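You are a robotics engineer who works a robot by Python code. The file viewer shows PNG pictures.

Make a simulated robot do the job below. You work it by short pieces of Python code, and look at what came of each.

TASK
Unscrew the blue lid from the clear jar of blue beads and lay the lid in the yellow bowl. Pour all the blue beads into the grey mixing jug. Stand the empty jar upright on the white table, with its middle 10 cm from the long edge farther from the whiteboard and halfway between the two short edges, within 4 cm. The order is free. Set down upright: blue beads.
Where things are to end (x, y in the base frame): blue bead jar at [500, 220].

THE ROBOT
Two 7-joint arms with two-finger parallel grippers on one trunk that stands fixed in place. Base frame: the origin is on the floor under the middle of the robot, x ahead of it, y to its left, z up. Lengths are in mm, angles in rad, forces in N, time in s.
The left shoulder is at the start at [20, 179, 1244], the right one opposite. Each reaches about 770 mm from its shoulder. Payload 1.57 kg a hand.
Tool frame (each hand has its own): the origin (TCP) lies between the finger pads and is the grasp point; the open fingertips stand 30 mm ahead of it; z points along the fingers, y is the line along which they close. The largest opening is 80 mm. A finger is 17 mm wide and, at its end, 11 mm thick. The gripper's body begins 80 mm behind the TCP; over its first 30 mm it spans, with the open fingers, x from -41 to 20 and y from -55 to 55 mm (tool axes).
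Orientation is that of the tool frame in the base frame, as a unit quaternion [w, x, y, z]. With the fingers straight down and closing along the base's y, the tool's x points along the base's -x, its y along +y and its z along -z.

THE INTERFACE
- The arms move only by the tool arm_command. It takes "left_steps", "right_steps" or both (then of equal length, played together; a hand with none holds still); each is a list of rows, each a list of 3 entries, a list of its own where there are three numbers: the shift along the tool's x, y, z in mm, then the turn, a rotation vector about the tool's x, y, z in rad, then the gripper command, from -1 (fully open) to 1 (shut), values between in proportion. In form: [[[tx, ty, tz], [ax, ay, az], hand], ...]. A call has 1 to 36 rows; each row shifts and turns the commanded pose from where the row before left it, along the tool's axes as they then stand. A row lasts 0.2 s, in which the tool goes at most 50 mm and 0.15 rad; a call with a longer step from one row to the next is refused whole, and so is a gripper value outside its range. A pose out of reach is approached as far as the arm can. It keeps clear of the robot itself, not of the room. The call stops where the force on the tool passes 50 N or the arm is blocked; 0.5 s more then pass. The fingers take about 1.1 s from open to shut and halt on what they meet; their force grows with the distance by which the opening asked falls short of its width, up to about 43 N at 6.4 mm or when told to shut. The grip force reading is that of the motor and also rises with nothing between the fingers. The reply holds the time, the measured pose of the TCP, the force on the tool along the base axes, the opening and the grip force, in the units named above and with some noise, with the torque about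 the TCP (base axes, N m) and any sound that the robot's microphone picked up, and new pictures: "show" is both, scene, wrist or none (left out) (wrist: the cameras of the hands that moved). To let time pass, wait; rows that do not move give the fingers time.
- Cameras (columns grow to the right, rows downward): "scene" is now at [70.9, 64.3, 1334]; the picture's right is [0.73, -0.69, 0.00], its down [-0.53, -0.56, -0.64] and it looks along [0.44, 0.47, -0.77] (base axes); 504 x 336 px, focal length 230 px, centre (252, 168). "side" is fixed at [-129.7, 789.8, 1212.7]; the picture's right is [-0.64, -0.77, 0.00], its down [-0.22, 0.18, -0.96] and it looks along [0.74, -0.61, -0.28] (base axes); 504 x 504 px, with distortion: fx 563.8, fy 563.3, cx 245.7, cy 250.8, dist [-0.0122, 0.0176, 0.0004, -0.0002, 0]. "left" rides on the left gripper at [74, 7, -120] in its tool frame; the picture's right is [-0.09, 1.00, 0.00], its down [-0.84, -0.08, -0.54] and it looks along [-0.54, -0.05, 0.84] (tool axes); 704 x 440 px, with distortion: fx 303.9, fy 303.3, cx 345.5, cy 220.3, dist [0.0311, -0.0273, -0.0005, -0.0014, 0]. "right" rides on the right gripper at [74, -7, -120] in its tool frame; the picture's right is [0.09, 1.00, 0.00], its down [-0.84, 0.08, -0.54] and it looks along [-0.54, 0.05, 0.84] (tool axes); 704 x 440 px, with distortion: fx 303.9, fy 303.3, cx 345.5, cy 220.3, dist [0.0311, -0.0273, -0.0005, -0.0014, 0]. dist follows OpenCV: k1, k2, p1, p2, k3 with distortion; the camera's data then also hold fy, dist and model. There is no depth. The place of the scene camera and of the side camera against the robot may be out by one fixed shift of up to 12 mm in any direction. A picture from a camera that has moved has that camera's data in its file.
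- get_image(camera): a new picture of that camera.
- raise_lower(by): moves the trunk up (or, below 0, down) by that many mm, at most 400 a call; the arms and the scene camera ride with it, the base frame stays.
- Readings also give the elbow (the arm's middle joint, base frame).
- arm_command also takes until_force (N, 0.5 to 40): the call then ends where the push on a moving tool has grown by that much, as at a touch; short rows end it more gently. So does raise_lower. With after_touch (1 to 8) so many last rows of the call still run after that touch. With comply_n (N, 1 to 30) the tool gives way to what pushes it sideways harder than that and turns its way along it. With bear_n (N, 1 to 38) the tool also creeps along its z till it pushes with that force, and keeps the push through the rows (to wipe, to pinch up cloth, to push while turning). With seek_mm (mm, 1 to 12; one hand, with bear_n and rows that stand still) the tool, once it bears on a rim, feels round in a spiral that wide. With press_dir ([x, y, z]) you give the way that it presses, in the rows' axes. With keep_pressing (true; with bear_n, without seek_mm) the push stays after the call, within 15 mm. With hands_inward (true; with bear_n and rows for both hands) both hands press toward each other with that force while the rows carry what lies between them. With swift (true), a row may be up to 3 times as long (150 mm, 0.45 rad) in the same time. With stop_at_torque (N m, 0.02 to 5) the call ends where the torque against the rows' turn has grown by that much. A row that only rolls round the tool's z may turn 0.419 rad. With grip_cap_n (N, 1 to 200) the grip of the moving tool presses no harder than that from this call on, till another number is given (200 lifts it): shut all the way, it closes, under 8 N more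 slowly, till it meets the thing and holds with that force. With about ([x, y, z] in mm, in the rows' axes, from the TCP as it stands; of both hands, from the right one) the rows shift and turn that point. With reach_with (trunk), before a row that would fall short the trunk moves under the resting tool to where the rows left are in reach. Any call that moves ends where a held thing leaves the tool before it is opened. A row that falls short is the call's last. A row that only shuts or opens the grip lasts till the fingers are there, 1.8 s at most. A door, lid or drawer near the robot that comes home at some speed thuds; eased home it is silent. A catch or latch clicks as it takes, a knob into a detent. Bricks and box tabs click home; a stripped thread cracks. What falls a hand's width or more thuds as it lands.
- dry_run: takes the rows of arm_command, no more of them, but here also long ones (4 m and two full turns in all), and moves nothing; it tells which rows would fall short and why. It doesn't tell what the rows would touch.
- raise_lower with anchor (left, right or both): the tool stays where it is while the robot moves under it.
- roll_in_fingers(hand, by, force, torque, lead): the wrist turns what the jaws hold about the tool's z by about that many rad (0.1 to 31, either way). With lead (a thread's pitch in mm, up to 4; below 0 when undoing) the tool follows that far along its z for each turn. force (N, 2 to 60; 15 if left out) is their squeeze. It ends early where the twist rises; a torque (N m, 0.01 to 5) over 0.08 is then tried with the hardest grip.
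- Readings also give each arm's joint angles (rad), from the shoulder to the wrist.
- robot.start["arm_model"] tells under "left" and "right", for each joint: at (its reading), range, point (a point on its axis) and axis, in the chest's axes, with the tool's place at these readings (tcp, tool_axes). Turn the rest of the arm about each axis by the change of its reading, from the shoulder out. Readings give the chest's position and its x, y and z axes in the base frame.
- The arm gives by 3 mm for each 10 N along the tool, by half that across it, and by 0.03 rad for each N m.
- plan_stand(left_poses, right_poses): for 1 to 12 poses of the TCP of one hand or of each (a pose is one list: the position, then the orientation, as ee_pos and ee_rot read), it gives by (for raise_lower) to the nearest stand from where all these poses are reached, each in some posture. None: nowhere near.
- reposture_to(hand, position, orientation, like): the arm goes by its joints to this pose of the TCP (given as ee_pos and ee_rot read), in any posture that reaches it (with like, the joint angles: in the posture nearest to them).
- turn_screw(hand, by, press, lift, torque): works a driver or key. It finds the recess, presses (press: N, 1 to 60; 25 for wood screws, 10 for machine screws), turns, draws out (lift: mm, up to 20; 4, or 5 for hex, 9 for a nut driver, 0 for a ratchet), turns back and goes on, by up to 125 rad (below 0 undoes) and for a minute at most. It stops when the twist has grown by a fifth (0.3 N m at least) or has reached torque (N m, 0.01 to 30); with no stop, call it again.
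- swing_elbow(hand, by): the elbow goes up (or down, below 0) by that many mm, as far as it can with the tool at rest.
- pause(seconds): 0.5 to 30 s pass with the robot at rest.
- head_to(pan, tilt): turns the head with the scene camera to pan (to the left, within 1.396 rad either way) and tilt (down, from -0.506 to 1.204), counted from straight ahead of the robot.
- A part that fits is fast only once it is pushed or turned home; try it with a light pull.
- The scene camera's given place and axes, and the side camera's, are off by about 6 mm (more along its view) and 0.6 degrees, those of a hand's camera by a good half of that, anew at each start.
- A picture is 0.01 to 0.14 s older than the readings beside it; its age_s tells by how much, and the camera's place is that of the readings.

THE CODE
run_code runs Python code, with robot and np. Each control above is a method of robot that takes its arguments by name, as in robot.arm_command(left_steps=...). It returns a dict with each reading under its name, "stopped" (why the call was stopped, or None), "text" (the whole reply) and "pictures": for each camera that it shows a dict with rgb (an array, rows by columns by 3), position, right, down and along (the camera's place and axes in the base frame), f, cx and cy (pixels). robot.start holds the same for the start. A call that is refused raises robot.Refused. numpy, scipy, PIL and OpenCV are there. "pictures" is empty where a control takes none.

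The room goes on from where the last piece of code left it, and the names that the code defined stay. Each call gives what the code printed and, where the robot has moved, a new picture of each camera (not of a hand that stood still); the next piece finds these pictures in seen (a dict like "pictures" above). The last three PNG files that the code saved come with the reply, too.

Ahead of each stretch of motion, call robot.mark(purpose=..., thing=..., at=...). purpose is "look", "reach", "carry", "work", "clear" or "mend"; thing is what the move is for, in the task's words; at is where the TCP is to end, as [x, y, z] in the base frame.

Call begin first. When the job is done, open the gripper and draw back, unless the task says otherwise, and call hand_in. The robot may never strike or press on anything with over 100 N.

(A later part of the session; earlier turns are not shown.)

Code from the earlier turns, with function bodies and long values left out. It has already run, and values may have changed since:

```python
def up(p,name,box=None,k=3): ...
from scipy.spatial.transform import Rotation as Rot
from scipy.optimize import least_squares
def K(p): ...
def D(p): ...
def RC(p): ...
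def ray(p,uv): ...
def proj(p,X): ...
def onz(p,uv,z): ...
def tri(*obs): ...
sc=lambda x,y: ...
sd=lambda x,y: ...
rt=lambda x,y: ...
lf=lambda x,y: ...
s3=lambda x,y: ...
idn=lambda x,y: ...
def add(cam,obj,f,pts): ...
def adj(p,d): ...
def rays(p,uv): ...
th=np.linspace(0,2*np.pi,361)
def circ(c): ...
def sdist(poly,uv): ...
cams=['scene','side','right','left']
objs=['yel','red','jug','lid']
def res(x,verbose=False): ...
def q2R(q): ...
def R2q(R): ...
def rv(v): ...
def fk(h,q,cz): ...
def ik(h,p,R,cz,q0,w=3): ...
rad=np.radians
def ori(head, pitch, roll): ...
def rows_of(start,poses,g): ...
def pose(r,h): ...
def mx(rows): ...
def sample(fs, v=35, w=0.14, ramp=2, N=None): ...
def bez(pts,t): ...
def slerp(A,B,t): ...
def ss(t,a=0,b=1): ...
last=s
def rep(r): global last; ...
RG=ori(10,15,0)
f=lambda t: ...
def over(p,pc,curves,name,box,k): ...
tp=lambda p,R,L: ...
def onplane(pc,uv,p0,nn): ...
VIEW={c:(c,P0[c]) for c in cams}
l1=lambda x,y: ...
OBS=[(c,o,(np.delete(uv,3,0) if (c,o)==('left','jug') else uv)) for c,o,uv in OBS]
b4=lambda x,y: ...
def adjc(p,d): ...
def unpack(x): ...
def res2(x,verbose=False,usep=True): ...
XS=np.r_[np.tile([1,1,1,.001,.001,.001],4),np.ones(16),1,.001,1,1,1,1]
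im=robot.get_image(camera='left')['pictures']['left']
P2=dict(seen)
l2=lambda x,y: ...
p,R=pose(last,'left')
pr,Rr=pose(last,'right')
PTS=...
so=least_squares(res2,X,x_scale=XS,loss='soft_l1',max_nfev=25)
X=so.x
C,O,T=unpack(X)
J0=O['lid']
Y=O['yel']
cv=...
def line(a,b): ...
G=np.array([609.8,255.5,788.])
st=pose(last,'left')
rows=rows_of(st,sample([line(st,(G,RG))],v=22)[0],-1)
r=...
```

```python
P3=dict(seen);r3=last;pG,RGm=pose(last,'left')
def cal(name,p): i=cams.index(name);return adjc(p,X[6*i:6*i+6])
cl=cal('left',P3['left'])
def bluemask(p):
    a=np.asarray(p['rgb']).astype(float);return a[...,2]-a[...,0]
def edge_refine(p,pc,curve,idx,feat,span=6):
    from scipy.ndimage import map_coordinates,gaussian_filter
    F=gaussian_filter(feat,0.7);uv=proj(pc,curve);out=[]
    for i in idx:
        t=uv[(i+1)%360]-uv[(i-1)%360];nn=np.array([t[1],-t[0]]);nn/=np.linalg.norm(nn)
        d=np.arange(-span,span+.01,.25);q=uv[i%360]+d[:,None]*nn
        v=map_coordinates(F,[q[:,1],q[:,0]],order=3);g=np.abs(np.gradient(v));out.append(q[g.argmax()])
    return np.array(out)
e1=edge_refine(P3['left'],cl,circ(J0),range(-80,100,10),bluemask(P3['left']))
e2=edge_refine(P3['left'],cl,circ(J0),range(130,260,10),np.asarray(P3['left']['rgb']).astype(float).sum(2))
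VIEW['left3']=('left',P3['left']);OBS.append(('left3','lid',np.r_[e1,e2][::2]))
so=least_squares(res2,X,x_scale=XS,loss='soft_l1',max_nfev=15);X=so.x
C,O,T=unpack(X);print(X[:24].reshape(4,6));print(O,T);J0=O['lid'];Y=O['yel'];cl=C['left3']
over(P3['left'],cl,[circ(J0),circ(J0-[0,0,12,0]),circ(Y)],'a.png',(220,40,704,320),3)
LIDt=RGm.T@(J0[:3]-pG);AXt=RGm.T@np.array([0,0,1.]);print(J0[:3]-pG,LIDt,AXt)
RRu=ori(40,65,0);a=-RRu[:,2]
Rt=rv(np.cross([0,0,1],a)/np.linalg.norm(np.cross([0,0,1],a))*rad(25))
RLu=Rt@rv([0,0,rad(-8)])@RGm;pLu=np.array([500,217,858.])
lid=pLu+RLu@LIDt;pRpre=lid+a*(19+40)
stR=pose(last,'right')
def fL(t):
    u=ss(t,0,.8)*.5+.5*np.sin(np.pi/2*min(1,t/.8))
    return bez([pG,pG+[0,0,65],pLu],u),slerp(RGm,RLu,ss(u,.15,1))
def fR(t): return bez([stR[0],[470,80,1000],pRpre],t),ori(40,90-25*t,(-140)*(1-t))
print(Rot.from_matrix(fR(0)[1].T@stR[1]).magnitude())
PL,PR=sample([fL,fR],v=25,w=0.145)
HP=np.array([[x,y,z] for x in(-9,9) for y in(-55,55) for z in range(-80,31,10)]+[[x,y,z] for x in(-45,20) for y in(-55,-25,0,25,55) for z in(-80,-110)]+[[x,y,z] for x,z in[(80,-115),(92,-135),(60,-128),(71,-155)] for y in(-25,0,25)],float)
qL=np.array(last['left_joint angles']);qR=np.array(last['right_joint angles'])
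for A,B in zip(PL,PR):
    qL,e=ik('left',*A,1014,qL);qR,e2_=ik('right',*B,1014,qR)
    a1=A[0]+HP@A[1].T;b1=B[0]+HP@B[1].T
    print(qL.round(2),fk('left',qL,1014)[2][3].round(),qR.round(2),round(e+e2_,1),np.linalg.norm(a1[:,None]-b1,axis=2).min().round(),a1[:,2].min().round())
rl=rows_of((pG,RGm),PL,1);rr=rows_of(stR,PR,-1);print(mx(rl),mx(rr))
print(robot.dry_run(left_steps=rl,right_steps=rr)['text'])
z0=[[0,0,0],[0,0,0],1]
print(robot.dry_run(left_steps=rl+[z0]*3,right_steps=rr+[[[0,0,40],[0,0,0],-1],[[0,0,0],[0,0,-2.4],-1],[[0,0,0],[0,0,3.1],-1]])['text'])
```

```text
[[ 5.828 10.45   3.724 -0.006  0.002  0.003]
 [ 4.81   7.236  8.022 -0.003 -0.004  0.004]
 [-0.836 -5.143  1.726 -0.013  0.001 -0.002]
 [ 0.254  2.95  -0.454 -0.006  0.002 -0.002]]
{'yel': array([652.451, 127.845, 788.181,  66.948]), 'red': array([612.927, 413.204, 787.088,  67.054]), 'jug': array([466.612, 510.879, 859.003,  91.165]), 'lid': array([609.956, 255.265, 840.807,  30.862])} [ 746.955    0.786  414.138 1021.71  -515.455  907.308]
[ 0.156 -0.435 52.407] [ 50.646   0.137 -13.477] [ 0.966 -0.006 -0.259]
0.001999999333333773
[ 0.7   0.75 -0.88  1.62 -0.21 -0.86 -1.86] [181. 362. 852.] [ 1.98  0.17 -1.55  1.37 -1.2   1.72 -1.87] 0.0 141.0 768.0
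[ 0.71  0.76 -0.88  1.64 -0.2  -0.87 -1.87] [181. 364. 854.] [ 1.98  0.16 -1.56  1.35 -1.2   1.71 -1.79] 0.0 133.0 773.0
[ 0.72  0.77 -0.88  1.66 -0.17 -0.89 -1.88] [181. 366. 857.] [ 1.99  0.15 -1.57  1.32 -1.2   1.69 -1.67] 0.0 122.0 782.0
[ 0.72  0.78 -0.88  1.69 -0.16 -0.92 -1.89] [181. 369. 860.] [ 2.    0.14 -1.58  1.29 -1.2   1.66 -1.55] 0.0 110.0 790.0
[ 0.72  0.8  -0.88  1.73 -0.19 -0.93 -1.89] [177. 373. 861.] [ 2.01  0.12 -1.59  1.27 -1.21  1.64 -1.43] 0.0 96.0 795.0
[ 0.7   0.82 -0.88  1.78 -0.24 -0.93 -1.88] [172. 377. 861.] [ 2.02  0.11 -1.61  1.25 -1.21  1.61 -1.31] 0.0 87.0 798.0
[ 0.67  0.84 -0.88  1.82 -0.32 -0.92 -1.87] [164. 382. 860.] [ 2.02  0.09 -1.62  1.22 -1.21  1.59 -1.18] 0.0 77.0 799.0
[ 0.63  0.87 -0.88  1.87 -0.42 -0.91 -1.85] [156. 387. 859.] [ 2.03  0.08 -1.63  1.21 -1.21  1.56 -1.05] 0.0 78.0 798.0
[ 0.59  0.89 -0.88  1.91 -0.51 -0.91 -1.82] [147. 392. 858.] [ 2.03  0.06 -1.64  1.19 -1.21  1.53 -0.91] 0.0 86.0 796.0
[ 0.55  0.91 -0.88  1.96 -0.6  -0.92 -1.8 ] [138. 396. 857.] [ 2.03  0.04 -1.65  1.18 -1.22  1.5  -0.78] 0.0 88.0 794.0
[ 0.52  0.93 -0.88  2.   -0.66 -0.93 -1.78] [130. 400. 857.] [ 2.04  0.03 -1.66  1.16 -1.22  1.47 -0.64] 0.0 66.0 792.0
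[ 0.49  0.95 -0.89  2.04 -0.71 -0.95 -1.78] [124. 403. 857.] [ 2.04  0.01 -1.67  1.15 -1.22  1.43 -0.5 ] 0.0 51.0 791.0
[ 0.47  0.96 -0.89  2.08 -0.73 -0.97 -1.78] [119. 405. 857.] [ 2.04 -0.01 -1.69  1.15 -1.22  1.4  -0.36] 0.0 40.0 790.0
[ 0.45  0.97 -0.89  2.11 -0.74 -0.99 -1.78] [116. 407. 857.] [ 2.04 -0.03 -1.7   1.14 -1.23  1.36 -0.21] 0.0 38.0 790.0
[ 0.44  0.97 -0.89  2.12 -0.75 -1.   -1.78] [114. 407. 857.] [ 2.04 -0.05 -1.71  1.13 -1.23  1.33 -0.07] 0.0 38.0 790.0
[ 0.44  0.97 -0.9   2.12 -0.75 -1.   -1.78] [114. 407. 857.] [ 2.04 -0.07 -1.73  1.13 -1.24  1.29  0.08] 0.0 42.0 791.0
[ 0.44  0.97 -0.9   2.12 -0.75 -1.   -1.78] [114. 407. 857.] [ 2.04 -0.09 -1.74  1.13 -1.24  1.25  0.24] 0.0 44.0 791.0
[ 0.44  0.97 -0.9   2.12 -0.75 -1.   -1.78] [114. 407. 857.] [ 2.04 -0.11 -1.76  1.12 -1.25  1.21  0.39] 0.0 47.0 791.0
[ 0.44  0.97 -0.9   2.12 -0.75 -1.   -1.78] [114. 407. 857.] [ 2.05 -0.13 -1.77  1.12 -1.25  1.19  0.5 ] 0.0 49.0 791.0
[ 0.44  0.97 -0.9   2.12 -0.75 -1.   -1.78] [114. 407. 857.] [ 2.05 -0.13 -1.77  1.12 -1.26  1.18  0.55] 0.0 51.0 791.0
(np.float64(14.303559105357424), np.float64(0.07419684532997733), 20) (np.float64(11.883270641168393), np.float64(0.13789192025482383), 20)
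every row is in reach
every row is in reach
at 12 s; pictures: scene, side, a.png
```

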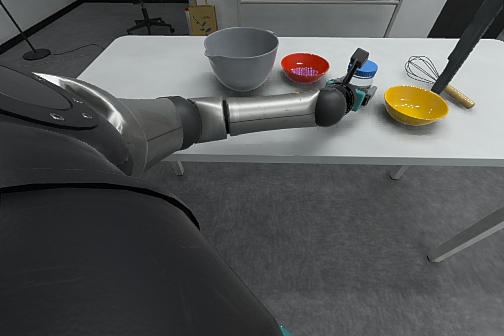

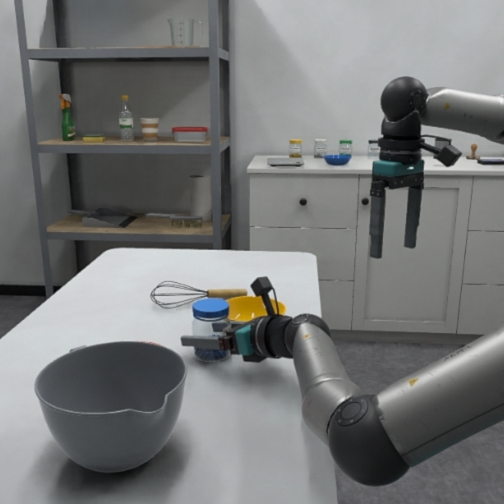

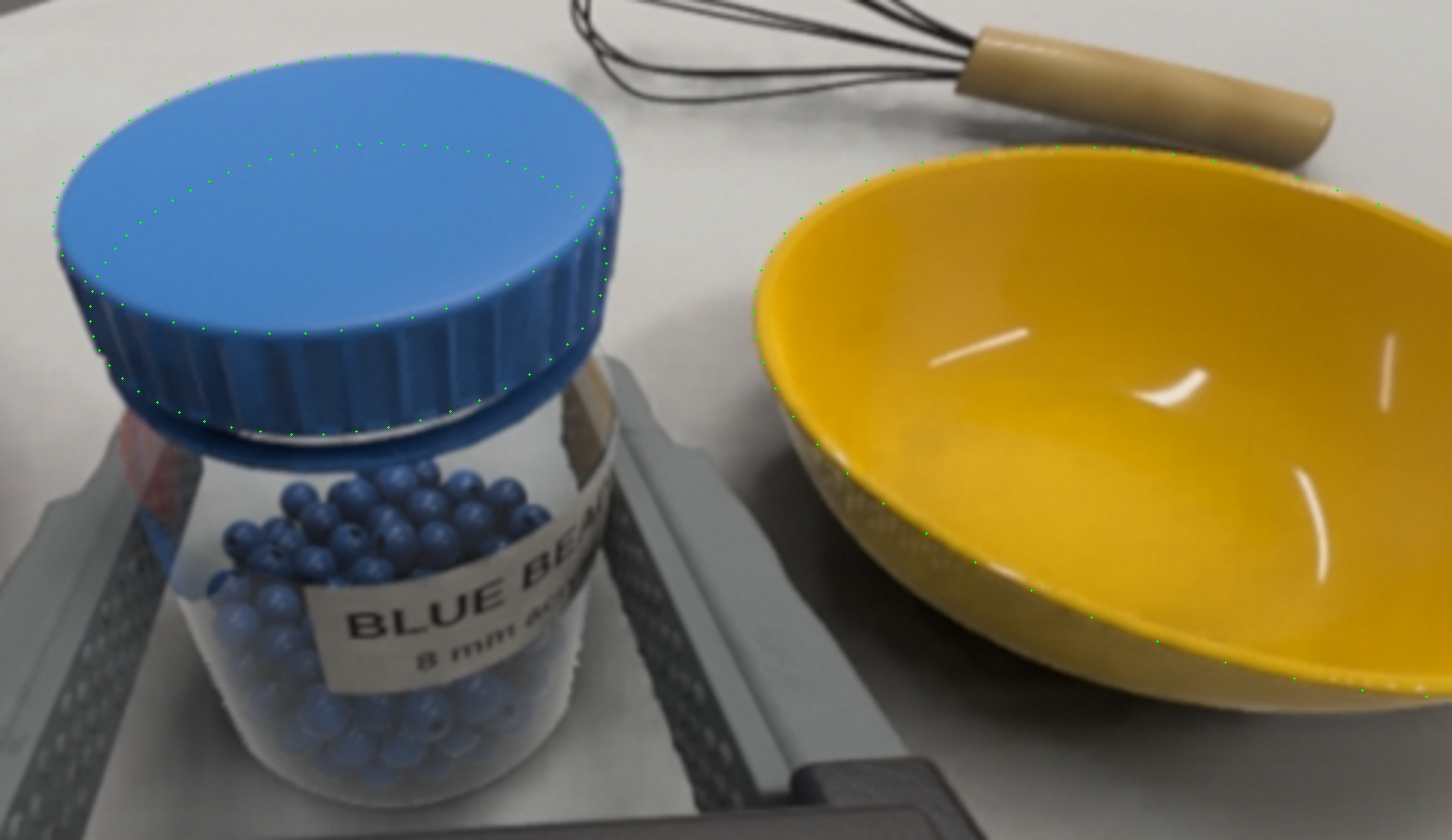

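```python
robot.mark(purpose='reach',thing='blue lid',at=pRpre.round().tolist())
rep(robot.arm_command(left_steps=rl,right_steps=rr,show='wrist'))
pl,Rl=pose(last,'left');pr,Rr=pose(last,'right')
lid=pl+Rl@LIDt;ax=Rl@AXt
print('lid in right tool',Rr.T@(lid-pr),Rr.T@ax)
def circ3(c,ax,r):
    u=np.cross(ax,[0,1,0.]);u/=np.linalg.norm(u);v=np.cross(ax,u)
    return c+r*(np.cos(th)[:,None]*u+np.sin(th)[:,None]*v)
tips=lambda p,R,w=40:tp(p,R,[[8.5,w,30],[-8.5,w,30],[8.5,-w,30],[-8.5,-w,30]])
for h,nm in(('left','a.png'),('right','b.png')):
    im=last['pictures'][h];over(im,cal(h,im),[circ3(lid,ax,31),circ3(lid-12*ax,ax,31),tips(pr,Rr)],nm,(160,0,520,280),4)
```

```text
time_s: 16.2
left_ee_pos: [501.1, 217.2, 857.6]
left_ee_rot: [-0.118, 0.673, -0.071, 0.727]
left_contact_force: [-0.2, 0.6, -0.6]
left_torque: [-0.03, 0.04, -0.02]
left_gripper_width: 61.4
left_gripper_force: 43.0
left_joint angles: [0.44, 0.976, -0.888, 2.121, -0.74, -0.988, -1.777]
left_elbow: [110.3, 409.8, 860.8]
right_ee_pos: [463.4, 185.7, 960.4]
right_ee_rot: [-0.075, 0.918, 0.333, 0.203]
right_contact_force: [-0.3, -0.1, -0.2]
right_torque: [-0.06, 0.03, 0.01]
right_gripper_width: 80.1
right_gripper_force: 0.1
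right_joint angles: [2.04, -0.133, -1.761, 1.121, -1.265, 1.182, 0.553]
right_elbow: [275.3, -112.9, 1140.5]
left joints allow a turn about the tool's z of: [1.396, -4.887]
right joints allow a turn about the tool's z of: [2.793, -3.491]
trunk travel left (down, up): [-68.0, 502.0]
chest position: [-0.5, 0.3, 1013.9]
chest axes: [[1.0, 0.0, 0.0], [0.0, 1.0, -0.0002], [0.0, 0.0002, 1.0]]
head pan, tilt: [0.813, 0.873]
lid in right tool [ 1.133  0.449 61.522] [ 0.005 -0.005 -1.   ]
at 16 s; pictures: scene, right, left, side, a.png, b.png
```

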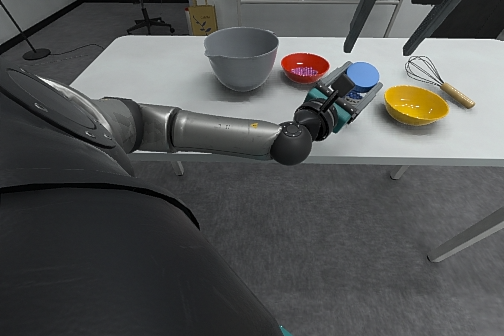

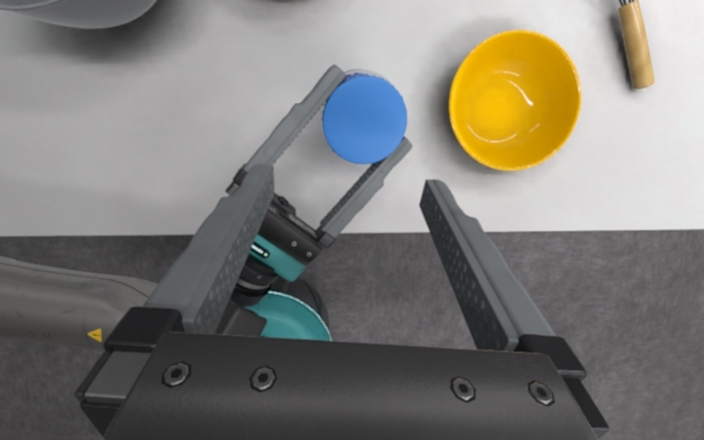

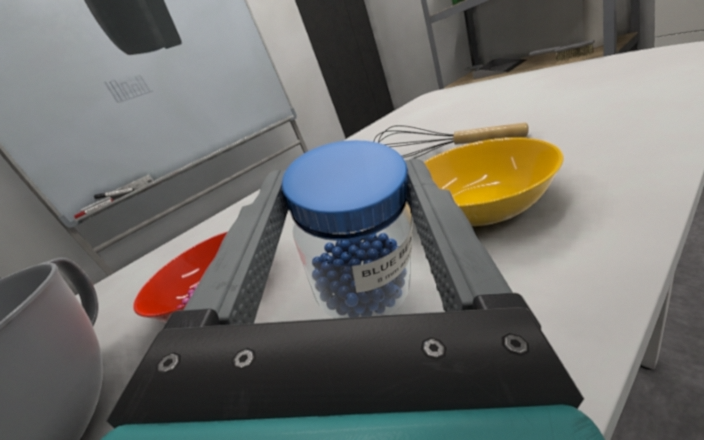

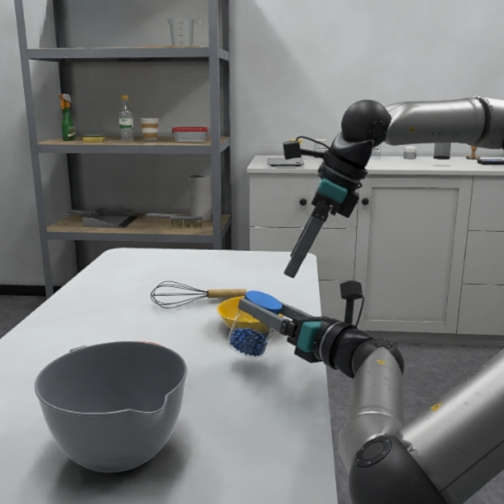

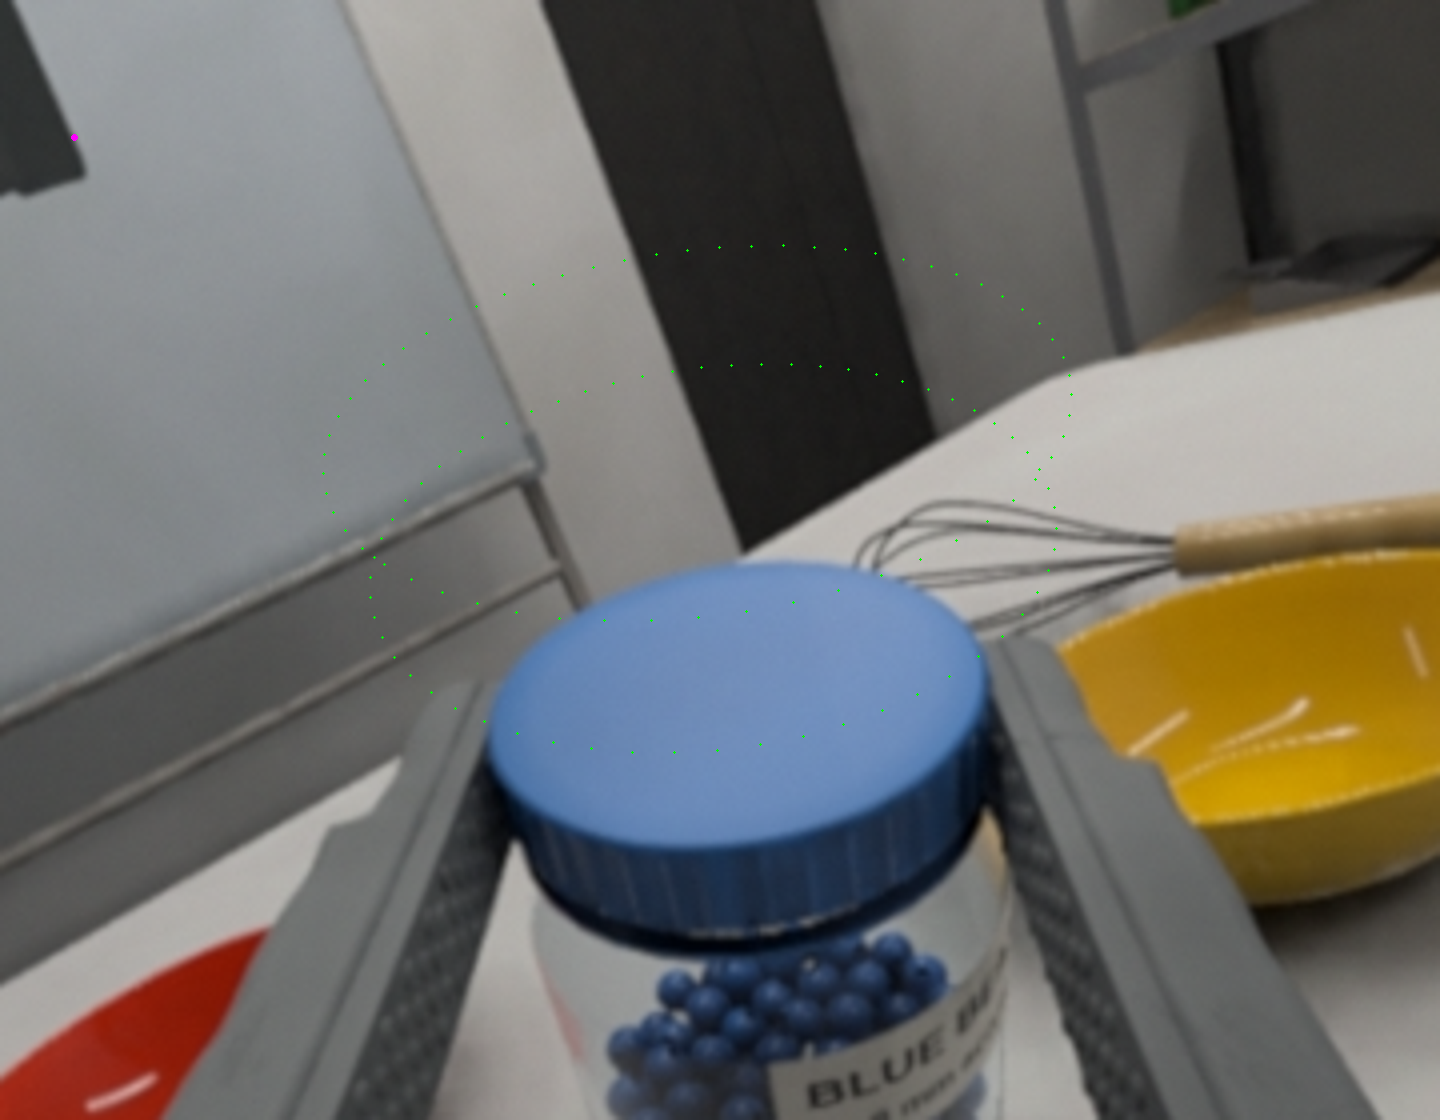

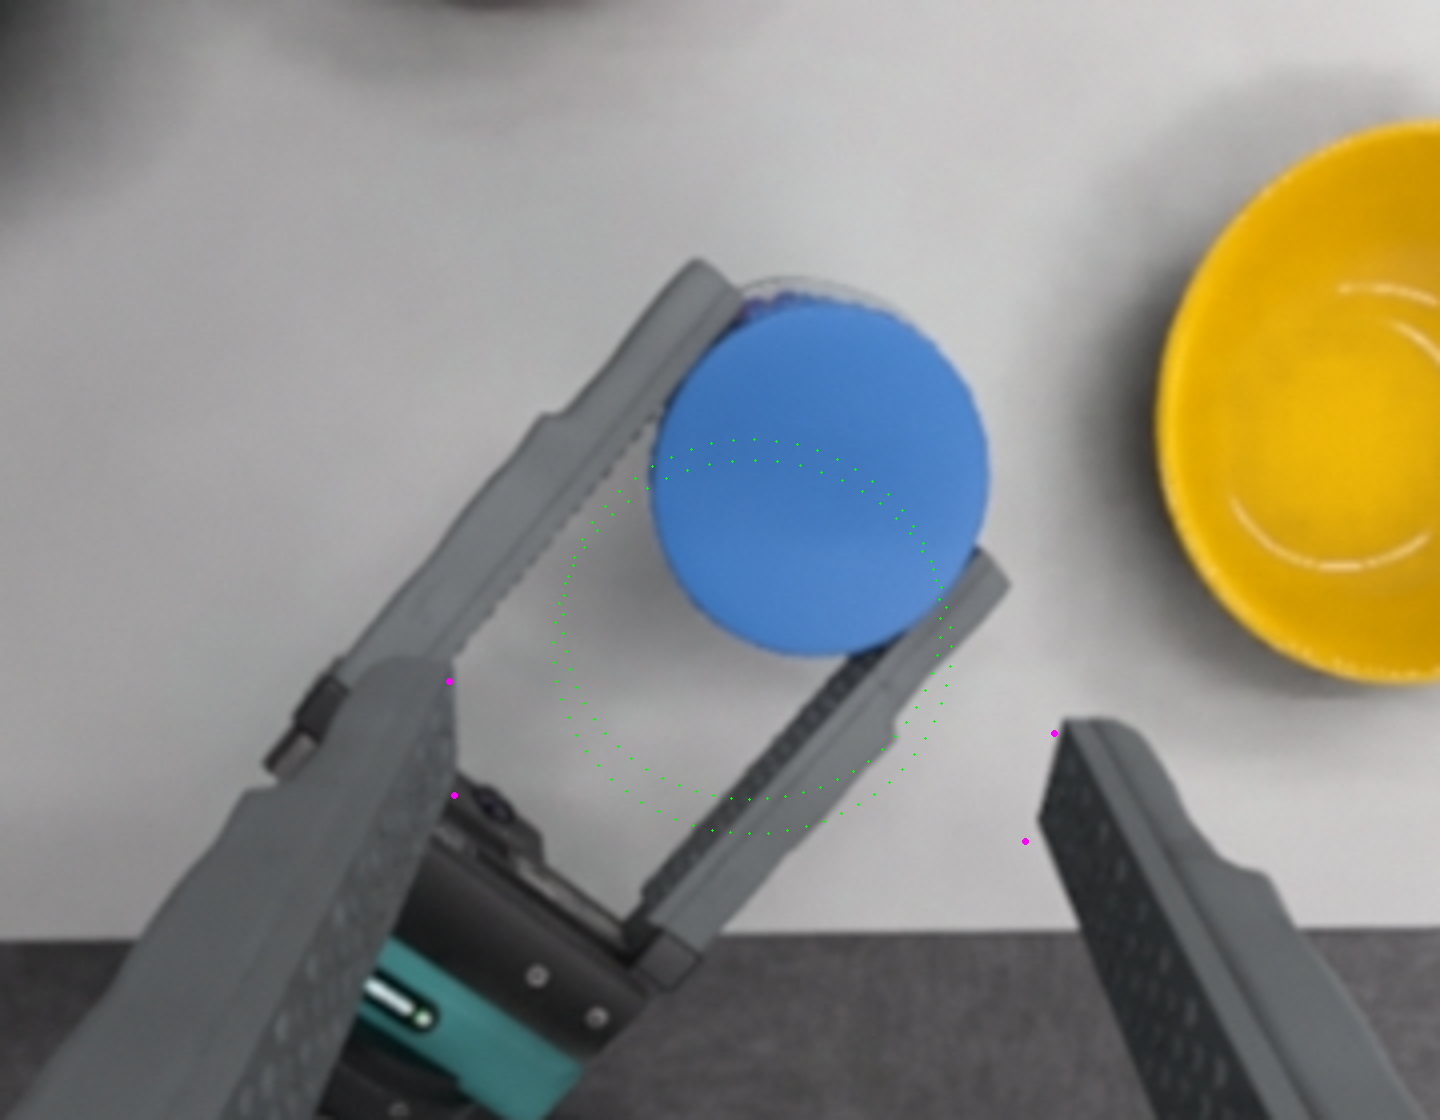

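```python
IM={h:robot.get_image(camera=h) for h in('left','right','side')}
print(IM['left']['text'][:400])
IM={h:v['pictures'][h] for h,v in IM.items()}
c4=lambda x,y:(160+x/4-.5,y/4-.5)
uvL=np.array([c4(*q) for q in[(490,725),(530,650),(620,592),(780,560),(900,582),(985,660),(940,755),(830,822),(690,850),(560,820)]])
uvL2=np.array([c4(*q) for q in[(560,893),(640,927),(720,934),(820,917),(900,872)]])
uvR=np.array([c4(*q) for q in[(651,480),(680,385),(750,320),(830,302),(920,335),(975,405),(990,475),(960,575),(890,640),(815,657),(730,635),(672,565)]])
cL,cR,cS=cal('left',IM['left']),cal('right',IM['right']),cal('side',IM['side'])
def jp(x):
    at=rv([0,x[3],x[4]])@np.array([1.,0,0]);return x[:3],at
def rj(x):
    c,at=jp(x);c=pl+Rl@c;ax=Rl@at
    return np.r_[sdist(proj(cL,circ3(c,ax,30.9)),uvL),sdist(proj(cL,circ3(c-12*ax,ax,30.9)),uvL2),0.3*sdist(proj(cR,circ3(c+x[5:8],ax,30.9)),uvR),x[5:8]/2]
o=least_squares(rj,[8,0,10,.2,0,0,0,0]);print(o.x,o.fun.round(1))
Lt,At=jp(o.x);print(Lt,At,np.degrees(o.x[3:5]))
c=pl+Rl@Lt;ax=Rl@At
cv=[circ3(c,ax,30.9),circ3(c-33*ax,ax,33.7),circ3(c-91*ax,ax,33)]
over(IM['left'],cL,cv,'a.png',(230,110,470,340),4)
over(IM['side'],cS,cv,'b.png',(200,270,330,380),8)
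```

```text
taken
[10.756 -0.517 17.736  0.158 -0.056 -0.694 -0.814 -0.261] [-1.   0.1  0.7  0.3 -0.8  0.2 -1.  -0.4  0.2 -1.7  0.4  0.9  1.2  1.1
 -1.  -0.  -0.1 -0.  -0.1 -0.2 -0.1  0.   0.   0.1  0.1  0.2 -0.2 -0.3
 -0.4 -0.1]
[10.756 -0.517 17.736] [ 0.986 -0.056 -0.157] [ 9.055 -3.195]
at 20 s; pictures: a.png, b.png
```

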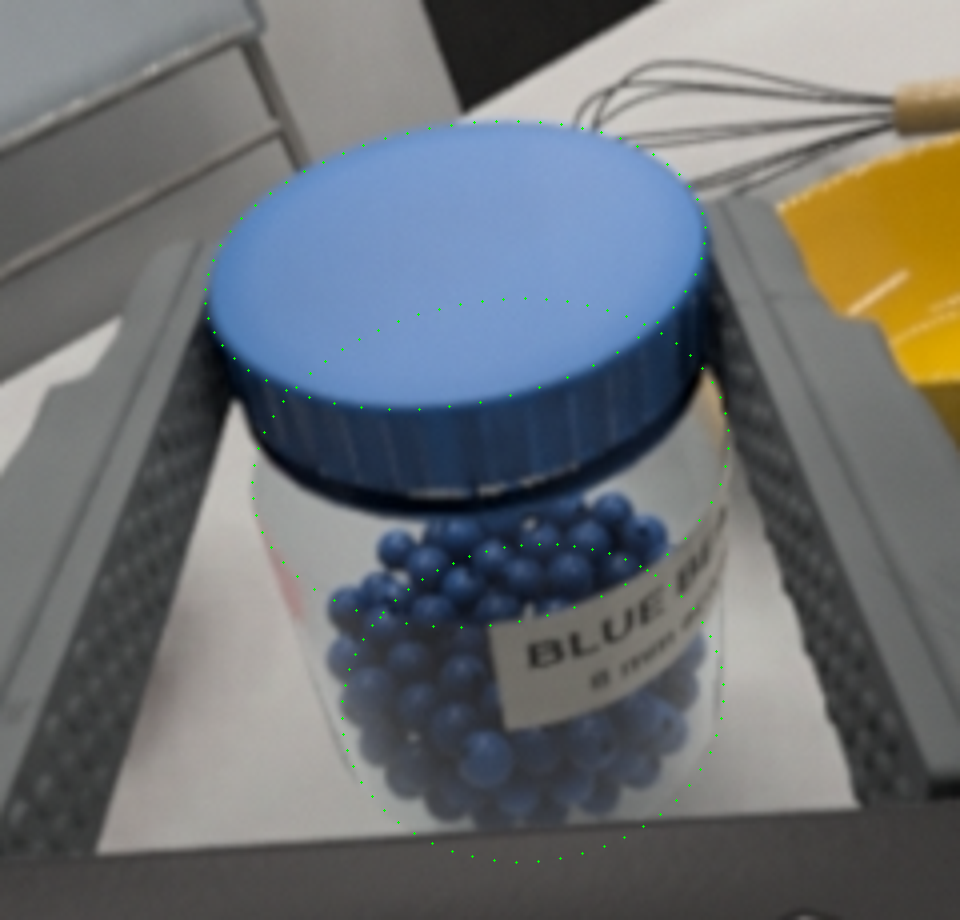

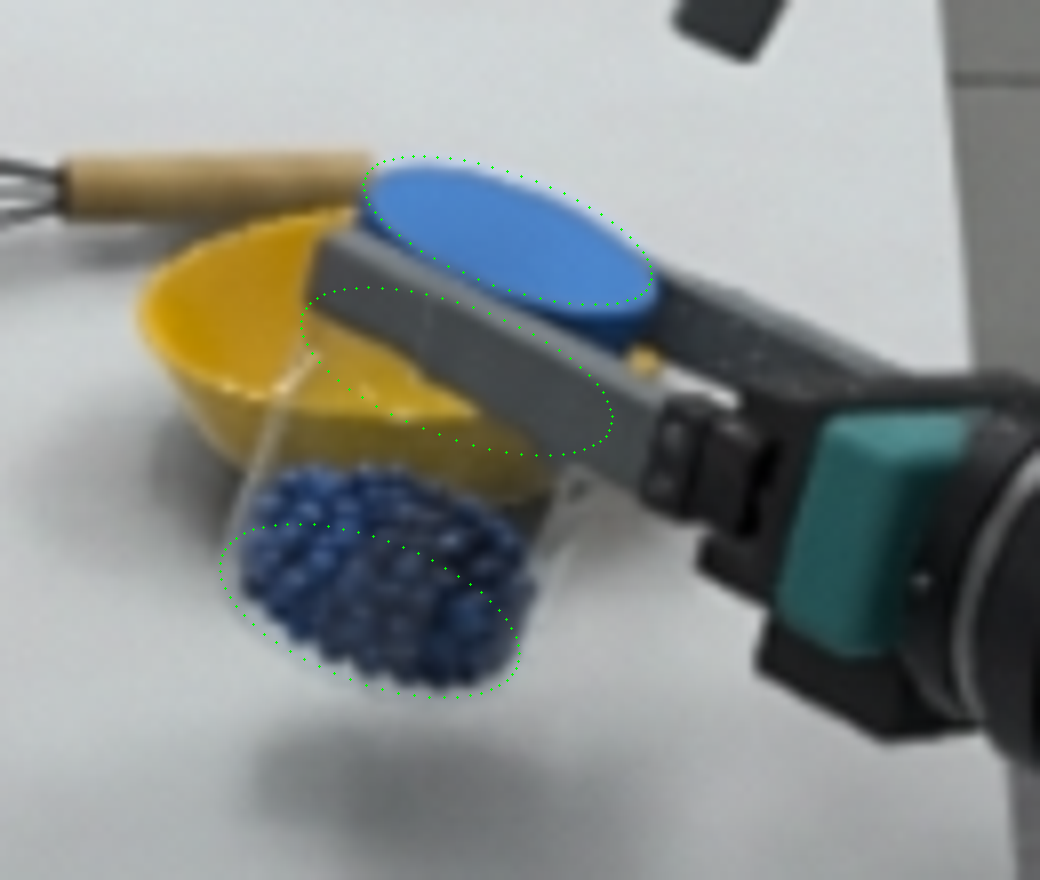

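```python
At=rv([0,rad(8.5),rad(-1)])@np.array([1.,0,0])
def align(R,at,target):
    v=R@at;w=np.cross(v,target);return rv(w/np.linalg.norm(w)*np.arcsin(min(1,np.linalg.norm(w))))@R
Rd=align(ori(5,8.5,0),At,np.array([0,0,1.]))
S1=np.array([560,228.]);pd=np.r_[S1,840.8+6]-Rd@Lt
path=sample([line((pl,Rl),(pd,Rd))],v=15,w=0.1)[0]
b1=pr+HP@Rr.T;ok=True
for A in path:
    a1=A[0]+HP@A[1].T;dm=np.linalg.norm(a1[:,None]-b1,axis=2).min();zb=circ3(A[0]+A[1]@(Lt-94*At),A[1]@At,31)[:,2].min()
    print(A[0].round(),round(dm),round(zb));ok&=dm>25 and zb>750
rows=rows_of((pl,Rl),path,1);d=robot.dry_run(left_steps=rows);print(d['text'])
if ok and 'every row' in d['text']:
    robot.mark(purpose='mend',thing='clear jar of blue beads',at=(pd-[0,0,6]).round().tolist())
    r=robot.arm_command(left_steps=rows);print(r['stopped'],r['left_ee_pos'],r['left_contact_force'],r['left_gripper_width'])
    if r['stopped'] is None and r['left_gripper_width']>55:
        R=pose(r,'left')[1]
        r=robot.arm_command(left_steps=[[(R.T@[0,0,-1.5]).tolist(),[0,0,0],1]]*8,until_force=2.5)
    rep(r)
```

```text
[504. 218. 856.] 45 769
[511. 219. 853.] 35 765
[521. 222. 848.] 21 760
[531. 224. 843.] 8 756
[538. 225. 840.] 9 754
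[541. 226. 839.] 7 753
every row is in reach
at 24 s; pictures: scene, side
```

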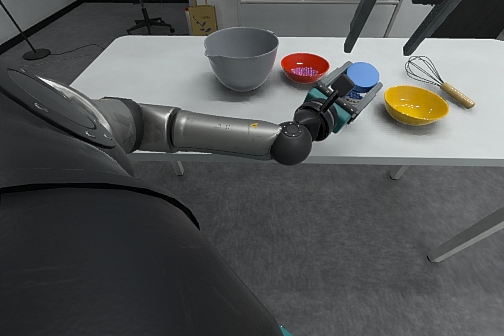

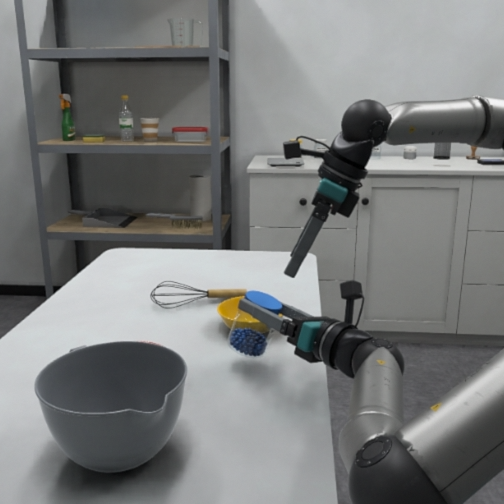

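```python
for S1,hd in [((520,222),0),((510,220),0),((500,220),0),((500,230),0),((510,225),-8),((500,220),-8),((490,230),-5)]:
    Rd=align(ori(hd,8.5,0),At,np.array([0,0,1.]));pd=np.r_[S1,840.8+6]-Rd@Lt
    path=sample([line((pl,Rl),(pd,Rd))],v=15,w=0.1)[0]
    path2=sample([line((pd,Rd),(np.r_[S1,788],ori(hd,15,0)))],v=15,w=0.1)[0]
    print(S1,hd,[round(np.linalg.norm((A[0]+HP@A[1].T)[:,None]-b1,axis=2).min()) for A in path+path2],[round(circ3(A[0]+A[1]@(Lt-94*At),A[1]@At,31)[:,2].min()) for A in path],ik('left',pd,Rd,1014,np.array(last['left_joint angles']))[0])
```

```text
(520, 222) 0 [48, 44, 39, 36, 32, 30, 29, 27, 25, 28, 27, 27] [769, 765, 760, 756, 754, 753] [ 0.484  1.053 -0.854  2.172 -0.343 -0.942 -1.725]
(510, 220) 0 [49, 46, 44, 42, 41, 39, 38, 36, 33, 33, 36, 35] [769, 765, 760, 756, 754, 753] [ 0.461  1.068 -0.853  2.21  -0.359 -0.965 -1.715]
(500, 220) 0 [49, 49, 48, 49, 49, 48, 47, 45, 42, 40, 41, 42] [769, 765, 760, 756, 754, 753] [ 0.436  1.09  -0.851  2.246 -0.376 -0.983 -1.698]
(500, 230) 0 [49, 49, 49, 49, 48, 48, 47, 44, 40, 38, 40, 41] [769, 765, 760, 756, 754, 753] [ 0.427  1.125 -0.843  2.24  -0.377 -0.955 -1.668]
(510, 225) -8 [48, 46, 44, 41, 40, 40, 38, 35, 31, 32, 34, 34] [769, 765, 760, 756, 754, 753] [ 0.459  1.192 -0.858  2.173 -0.367 -0.723 -1.617]
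(500, 220) -8 [49, 48, 48, 48, 48, 48, 47, 44, 39, 38, 39, 40] [769, 765, 760, 756, 754, 753] [ 0.437  1.202 -0.858  2.214 -0.385 -0.756 -1.609]
(490, 230) -5 [50, 51, 54, 56, 57, 59, 57, 54, 50, 47, 47, 47] [769, 765, 760, 756, 754, 753] [ 0.4    1.223 -0.846  2.256 -0.409 -0.831 -1.583]
at 24 s; pictures: none, as the robot has not moved
```

```python
S1=np.array([502,220.]);Rd=align(ori(0,8.5,0),At,np.array([0,0,1.]));pd=np.r_[S1,840.8+6]-Rd@Lt
rows=rows_of((pl,Rl),sample([line((pl,Rl),(pd,Rd))],v=15,w=0.1)[0],1);d=robot.dry_run(left_steps=rows);print(d['text'])
if 'every row' in d['text']:
    robot.mark(purpose='mend',thing='clear jar of blue beads',at=(pd-[0,0,6]).round().tolist())
    r=robot.arm_command(left_steps=rows);print(r['stopped'],r['left_ee_pos'],r['left_contact_force'],r['left_gripper_width'])
    if r['stopped'] is None and r['left_gripper_width']>55:
        R=pose(r,'left')[1]
        r=robot.arm_command(left_steps=[[(R.T@[0,0,-1.5]).tolist(),[0,0,0],1]]*8,until_force=2.5)
    rep(r)
```

```text
every row is in reach
None [483.6, 220.0, 838.1] [0.1, 0.3, -1.2] 61.4
time_s: 31.6
left_ee_pos: [481.5, 220.1, 835.7]
left_ee_rot: [-0.007, 0.757, -0.005, 0.653]
left_contact_force: [-0.3, -0.2, -0.2]
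left_torque: [0.02, -0.01, 0.0]
left_gripper_width: 61.4
left_gripper_force: 42.9
left_joint angles: [0.419, 1.079, -0.84, 2.232, -0.389, -0.972, -1.698]
left_elbow: [100.9, 423.6, 879.8]
right_ee_pos: [463.2, 186.4, 959.7]
right_ee_rot: [-0.074, 0.918, 0.333, 0.204]
right_contact_force: [-0.7, -0.1, -0.6]
right_torque: [0.01, 0.05, 0.03]
right_gripper_width: 80.1
right_gripper_force: 0.1
right_joint angles: [2.04, -0.133, -1.761, 1.121, -1.267, 1.183, 0.552]
right_elbow: [279.2, -116.7, 1137.1]
left joints allow a turn about the tool's z of: [1.571, -4.189]
trunk travel left (down, up): [-68.0, 502.0]
chest position: [-0.5, 0.1, 1013.9]
chest axes: [[1.0, 0.0, 0.0], [0.0, 1.0, 0.0], [0.0, 0.0, 1.0]]
head pan, tilt: [0.813, 0.873]
stopped in row 6 (left hand): the force on the tool changed by as much as was asked; the commanded pose now lies on the row's line, as far along as the tool got
at 32 s; pictures: scene, left, side
```

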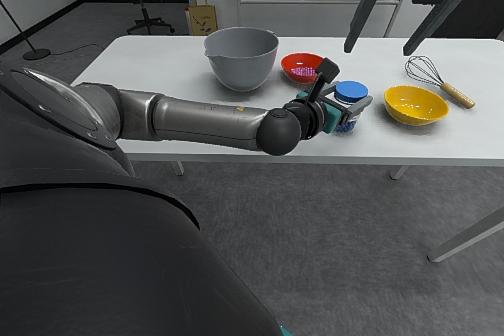

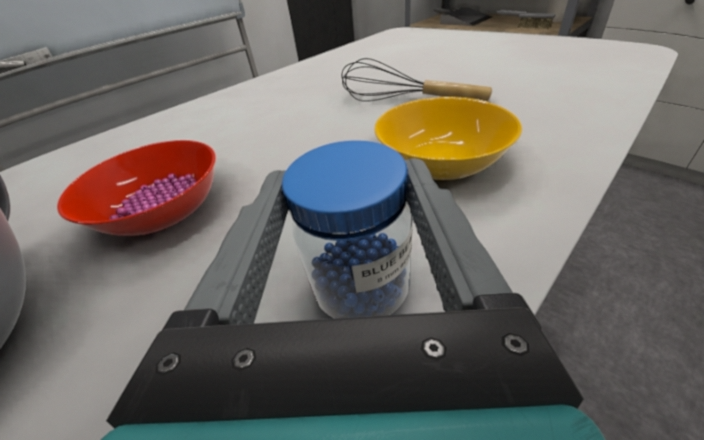

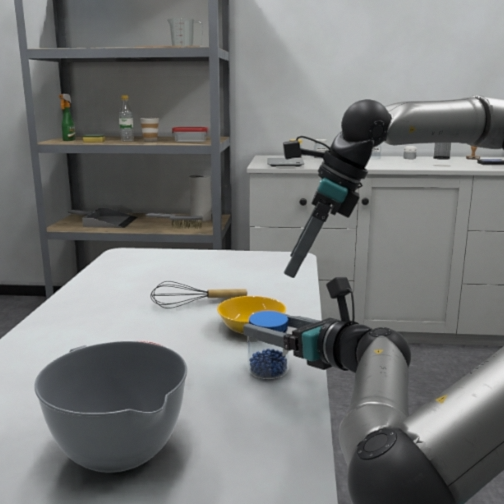

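```python
st=pose(last,'left');c=st[0]+st[1]@Lt;print(c)
G2=np.array([c[0],c[1],790.]);RG2=ori(0,15,0)
robot.mark(purpose='mend',thing='clear jar of blue beads',at=G2.round().tolist())
rows=[[[0,0,0],[0,0,0],-1]]+rows_of(st,sample([line(st,(G2,RG2))],v=15)[0],-1)
r=robot.arm_command(left_steps=rows,show='wrist');print(r['stopped'],r['left_ee_pos'],r['left_contact_force'])
im=r['pictures']['left'];over(im,cal('left',im),[circ([c[0],c[1],842,30.9])],'a.png',(180,20,520,330),3)
if r['stopped'] is None and np.linalg.norm(r['left_ee_pos']-G2)<4 and np.linalg.norm(r['left_contact_force'])<3:
    r=robot.arm_command(left_steps=[[[0,0,0],[0,0,0],1]]*2)
rep(r)
```

```text
[500.622 220.509 843.746]
None [500.7, 220.2, 789.0] [0.8, -0.5, 0.3]
time_s: 35.0
left_ee_pos: [500.7, 220.1, 789.3]
left_ee_rot: [-0.001, 0.792, 0.001, 0.61]
left_contact_force: [-0.1, -0.4, -1.0]
left_mean force: [-0.08, -0.27, 0.13]
left_torque: [0.03, 0.0, 0.02]
left_gripper_width: 64.7
left_gripper_force: 42.8
left_joint angles: [0.454, 1.012, -0.881, 2.098, -0.298, -0.915, -1.74]
left_elbow: [110.9, 417.0, 867.4]
right_ee_pos: [463.2, 186.4, 959.8]
right_ee_rot: [-0.074, 0.918, 0.333, 0.204]
right_contact_force: [-0.3, -0.1, -0.3]
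right_mean force: [0.1, -0.16, 0.17]
right_torque: [0.04, -0.03, 0.02]
right_gripper_width: 80.1
right_gripper_force: 0.2
right_joint angles: [2.04, -0.133, -1.761, 1.121, -1.267, 1.183, 0.552]
right_elbow: [278.2, -111.7, 1139.2]
left joints allow a turn about the tool's z of: [2.094, -3.84]
trunk travel left (down, up): [-68.0, 502.0]
chest position: [-0.5, 0.1, 1013.9]
chest axes: [[1.0, 0.0, 0.0], [0.0, 1.0, 0.0], [0.0, 0.0, 1.0]]
head pan, tilt: [0.813, 0.873]
at 35 s; pictures: scene, left, side, a.png
```

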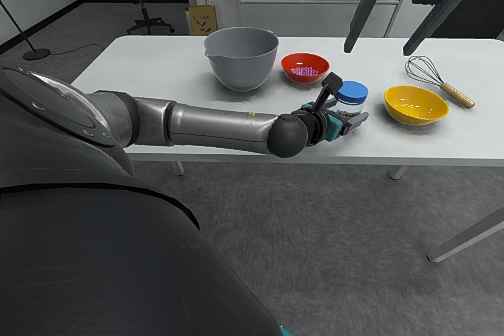

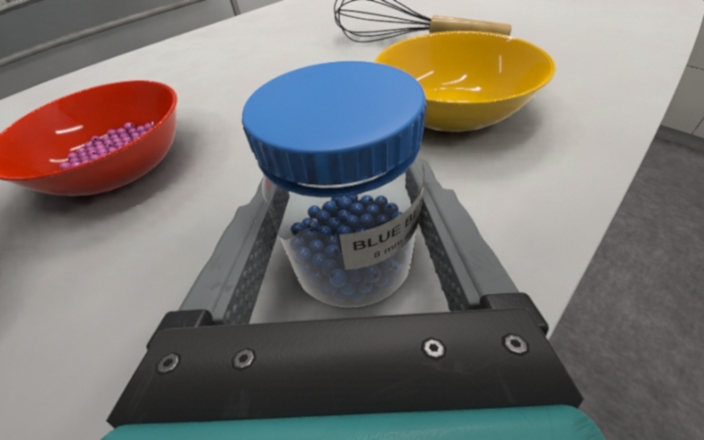

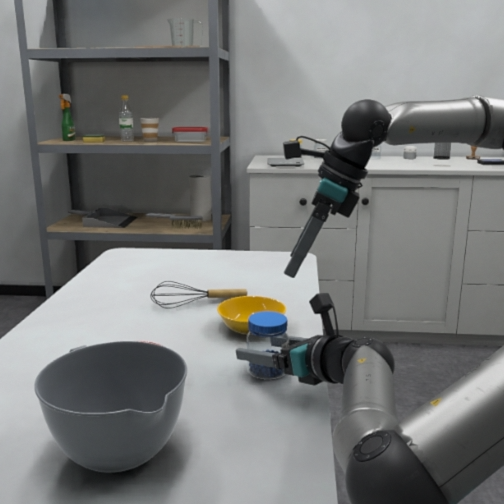

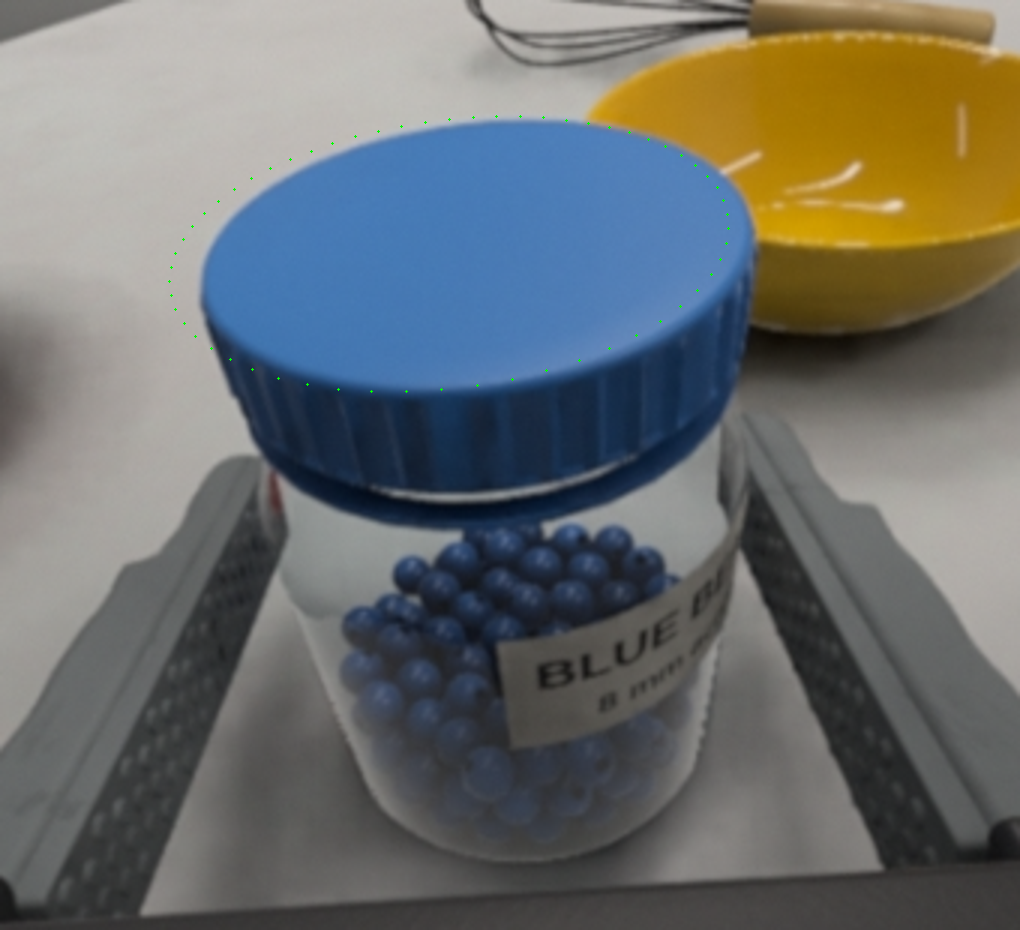

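```python
def lidtop(im):
    m=(bluemask(im)>60)[:260,220:460];ys,xs=np.nonzero(m);return np.percentile(ys,1),xs.mean()+220,len(xs)
ref=lidtop(seen['left']);print(ref)
st=pose(last,'left');pG2,RG2m=st
robot.mark(purpose='carry',thing='clear jar of blue beads',at=pLu.round().tolist())
r=robot.arm_command(left_steps=rows_of(st,sample([line(st,(st[0]+[0,0,18],st[1]))],v=10)[0],1),show='wrist')
now=lidtop(r['pictures']['left']);print(r['stopped'],r['left_ee_pos'],r['left_contact_force'],r['left_gripper_width'],now)
if abs(now[0]-ref[0])<5:
    st=pose(r,'left');RLu2=align(RLu,RG2m.T@[0,0,1.],a)
    r=robot.arm_command(left_steps=rows_of(st,sample([line(st,(pLu,RLu2))],v=15,w=0.1)[0],1),show='wrist')
    print(lidtop(r['pictures']['left']))
rep(r)
```

```text
(np.float64(64.0), np.float64(336.79735714285715), 14000)
None [501.1, 219.6, 806.9] [0.8, -0.2, -0.8] 64.7 (np.float64(64.0), np.float64(336.9410136286201), 14088)
(np.float64(71.0), np.float64(332.7790153709067), 8978)
time_s: 38.2
left_ee_pos: [500.5, 217.4, 857.1]
left_ee_rot: [-0.118, 0.671, -0.068, 0.728]
left_contact_force: [0.5, 0.7, -1.8]
left_torque: [-0.01, -0.01, 0.03]
left_gripper_width: 64.7
left_gripper_force: 42.6
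left_joint angles: [0.433, 0.972, -0.883, 2.119, -0.752, -0.993, -1.772]
left_elbow: [113.5, 407.5, 859.1]
right_ee_pos: [463.3, 186.4, 959.8]
right_ee_rot: [-0.074, 0.918, 0.333, 0.204]
right_contact_force: [-0.2, 0.3, -0.1]
right_torque: [-0.03, -0.03, -0.01]
right_gripper_width: 80.1
right_gripper_force: 0.1
right_joint angles: [2.04, -0.133, -1.761, 1.121, -1.267, 1.183, 0.552]
right_elbow: [278.2, -111.7, 1139.2]
left joints allow a turn about the tool's z of: [1.396, -4.887]
trunk travel left (down, up): [-68.0, 502.0]
chest position: [-0.4, 0.1, 1013.9]
chest axes: [[1.0, 0.0, -0.0001], [0.0, 1.0, 0.0], [0.0001, 0.0, 1.0]]
head pan, tilt: [0.813, 0.873]
at 38 s; pictures: scene, left, side
```

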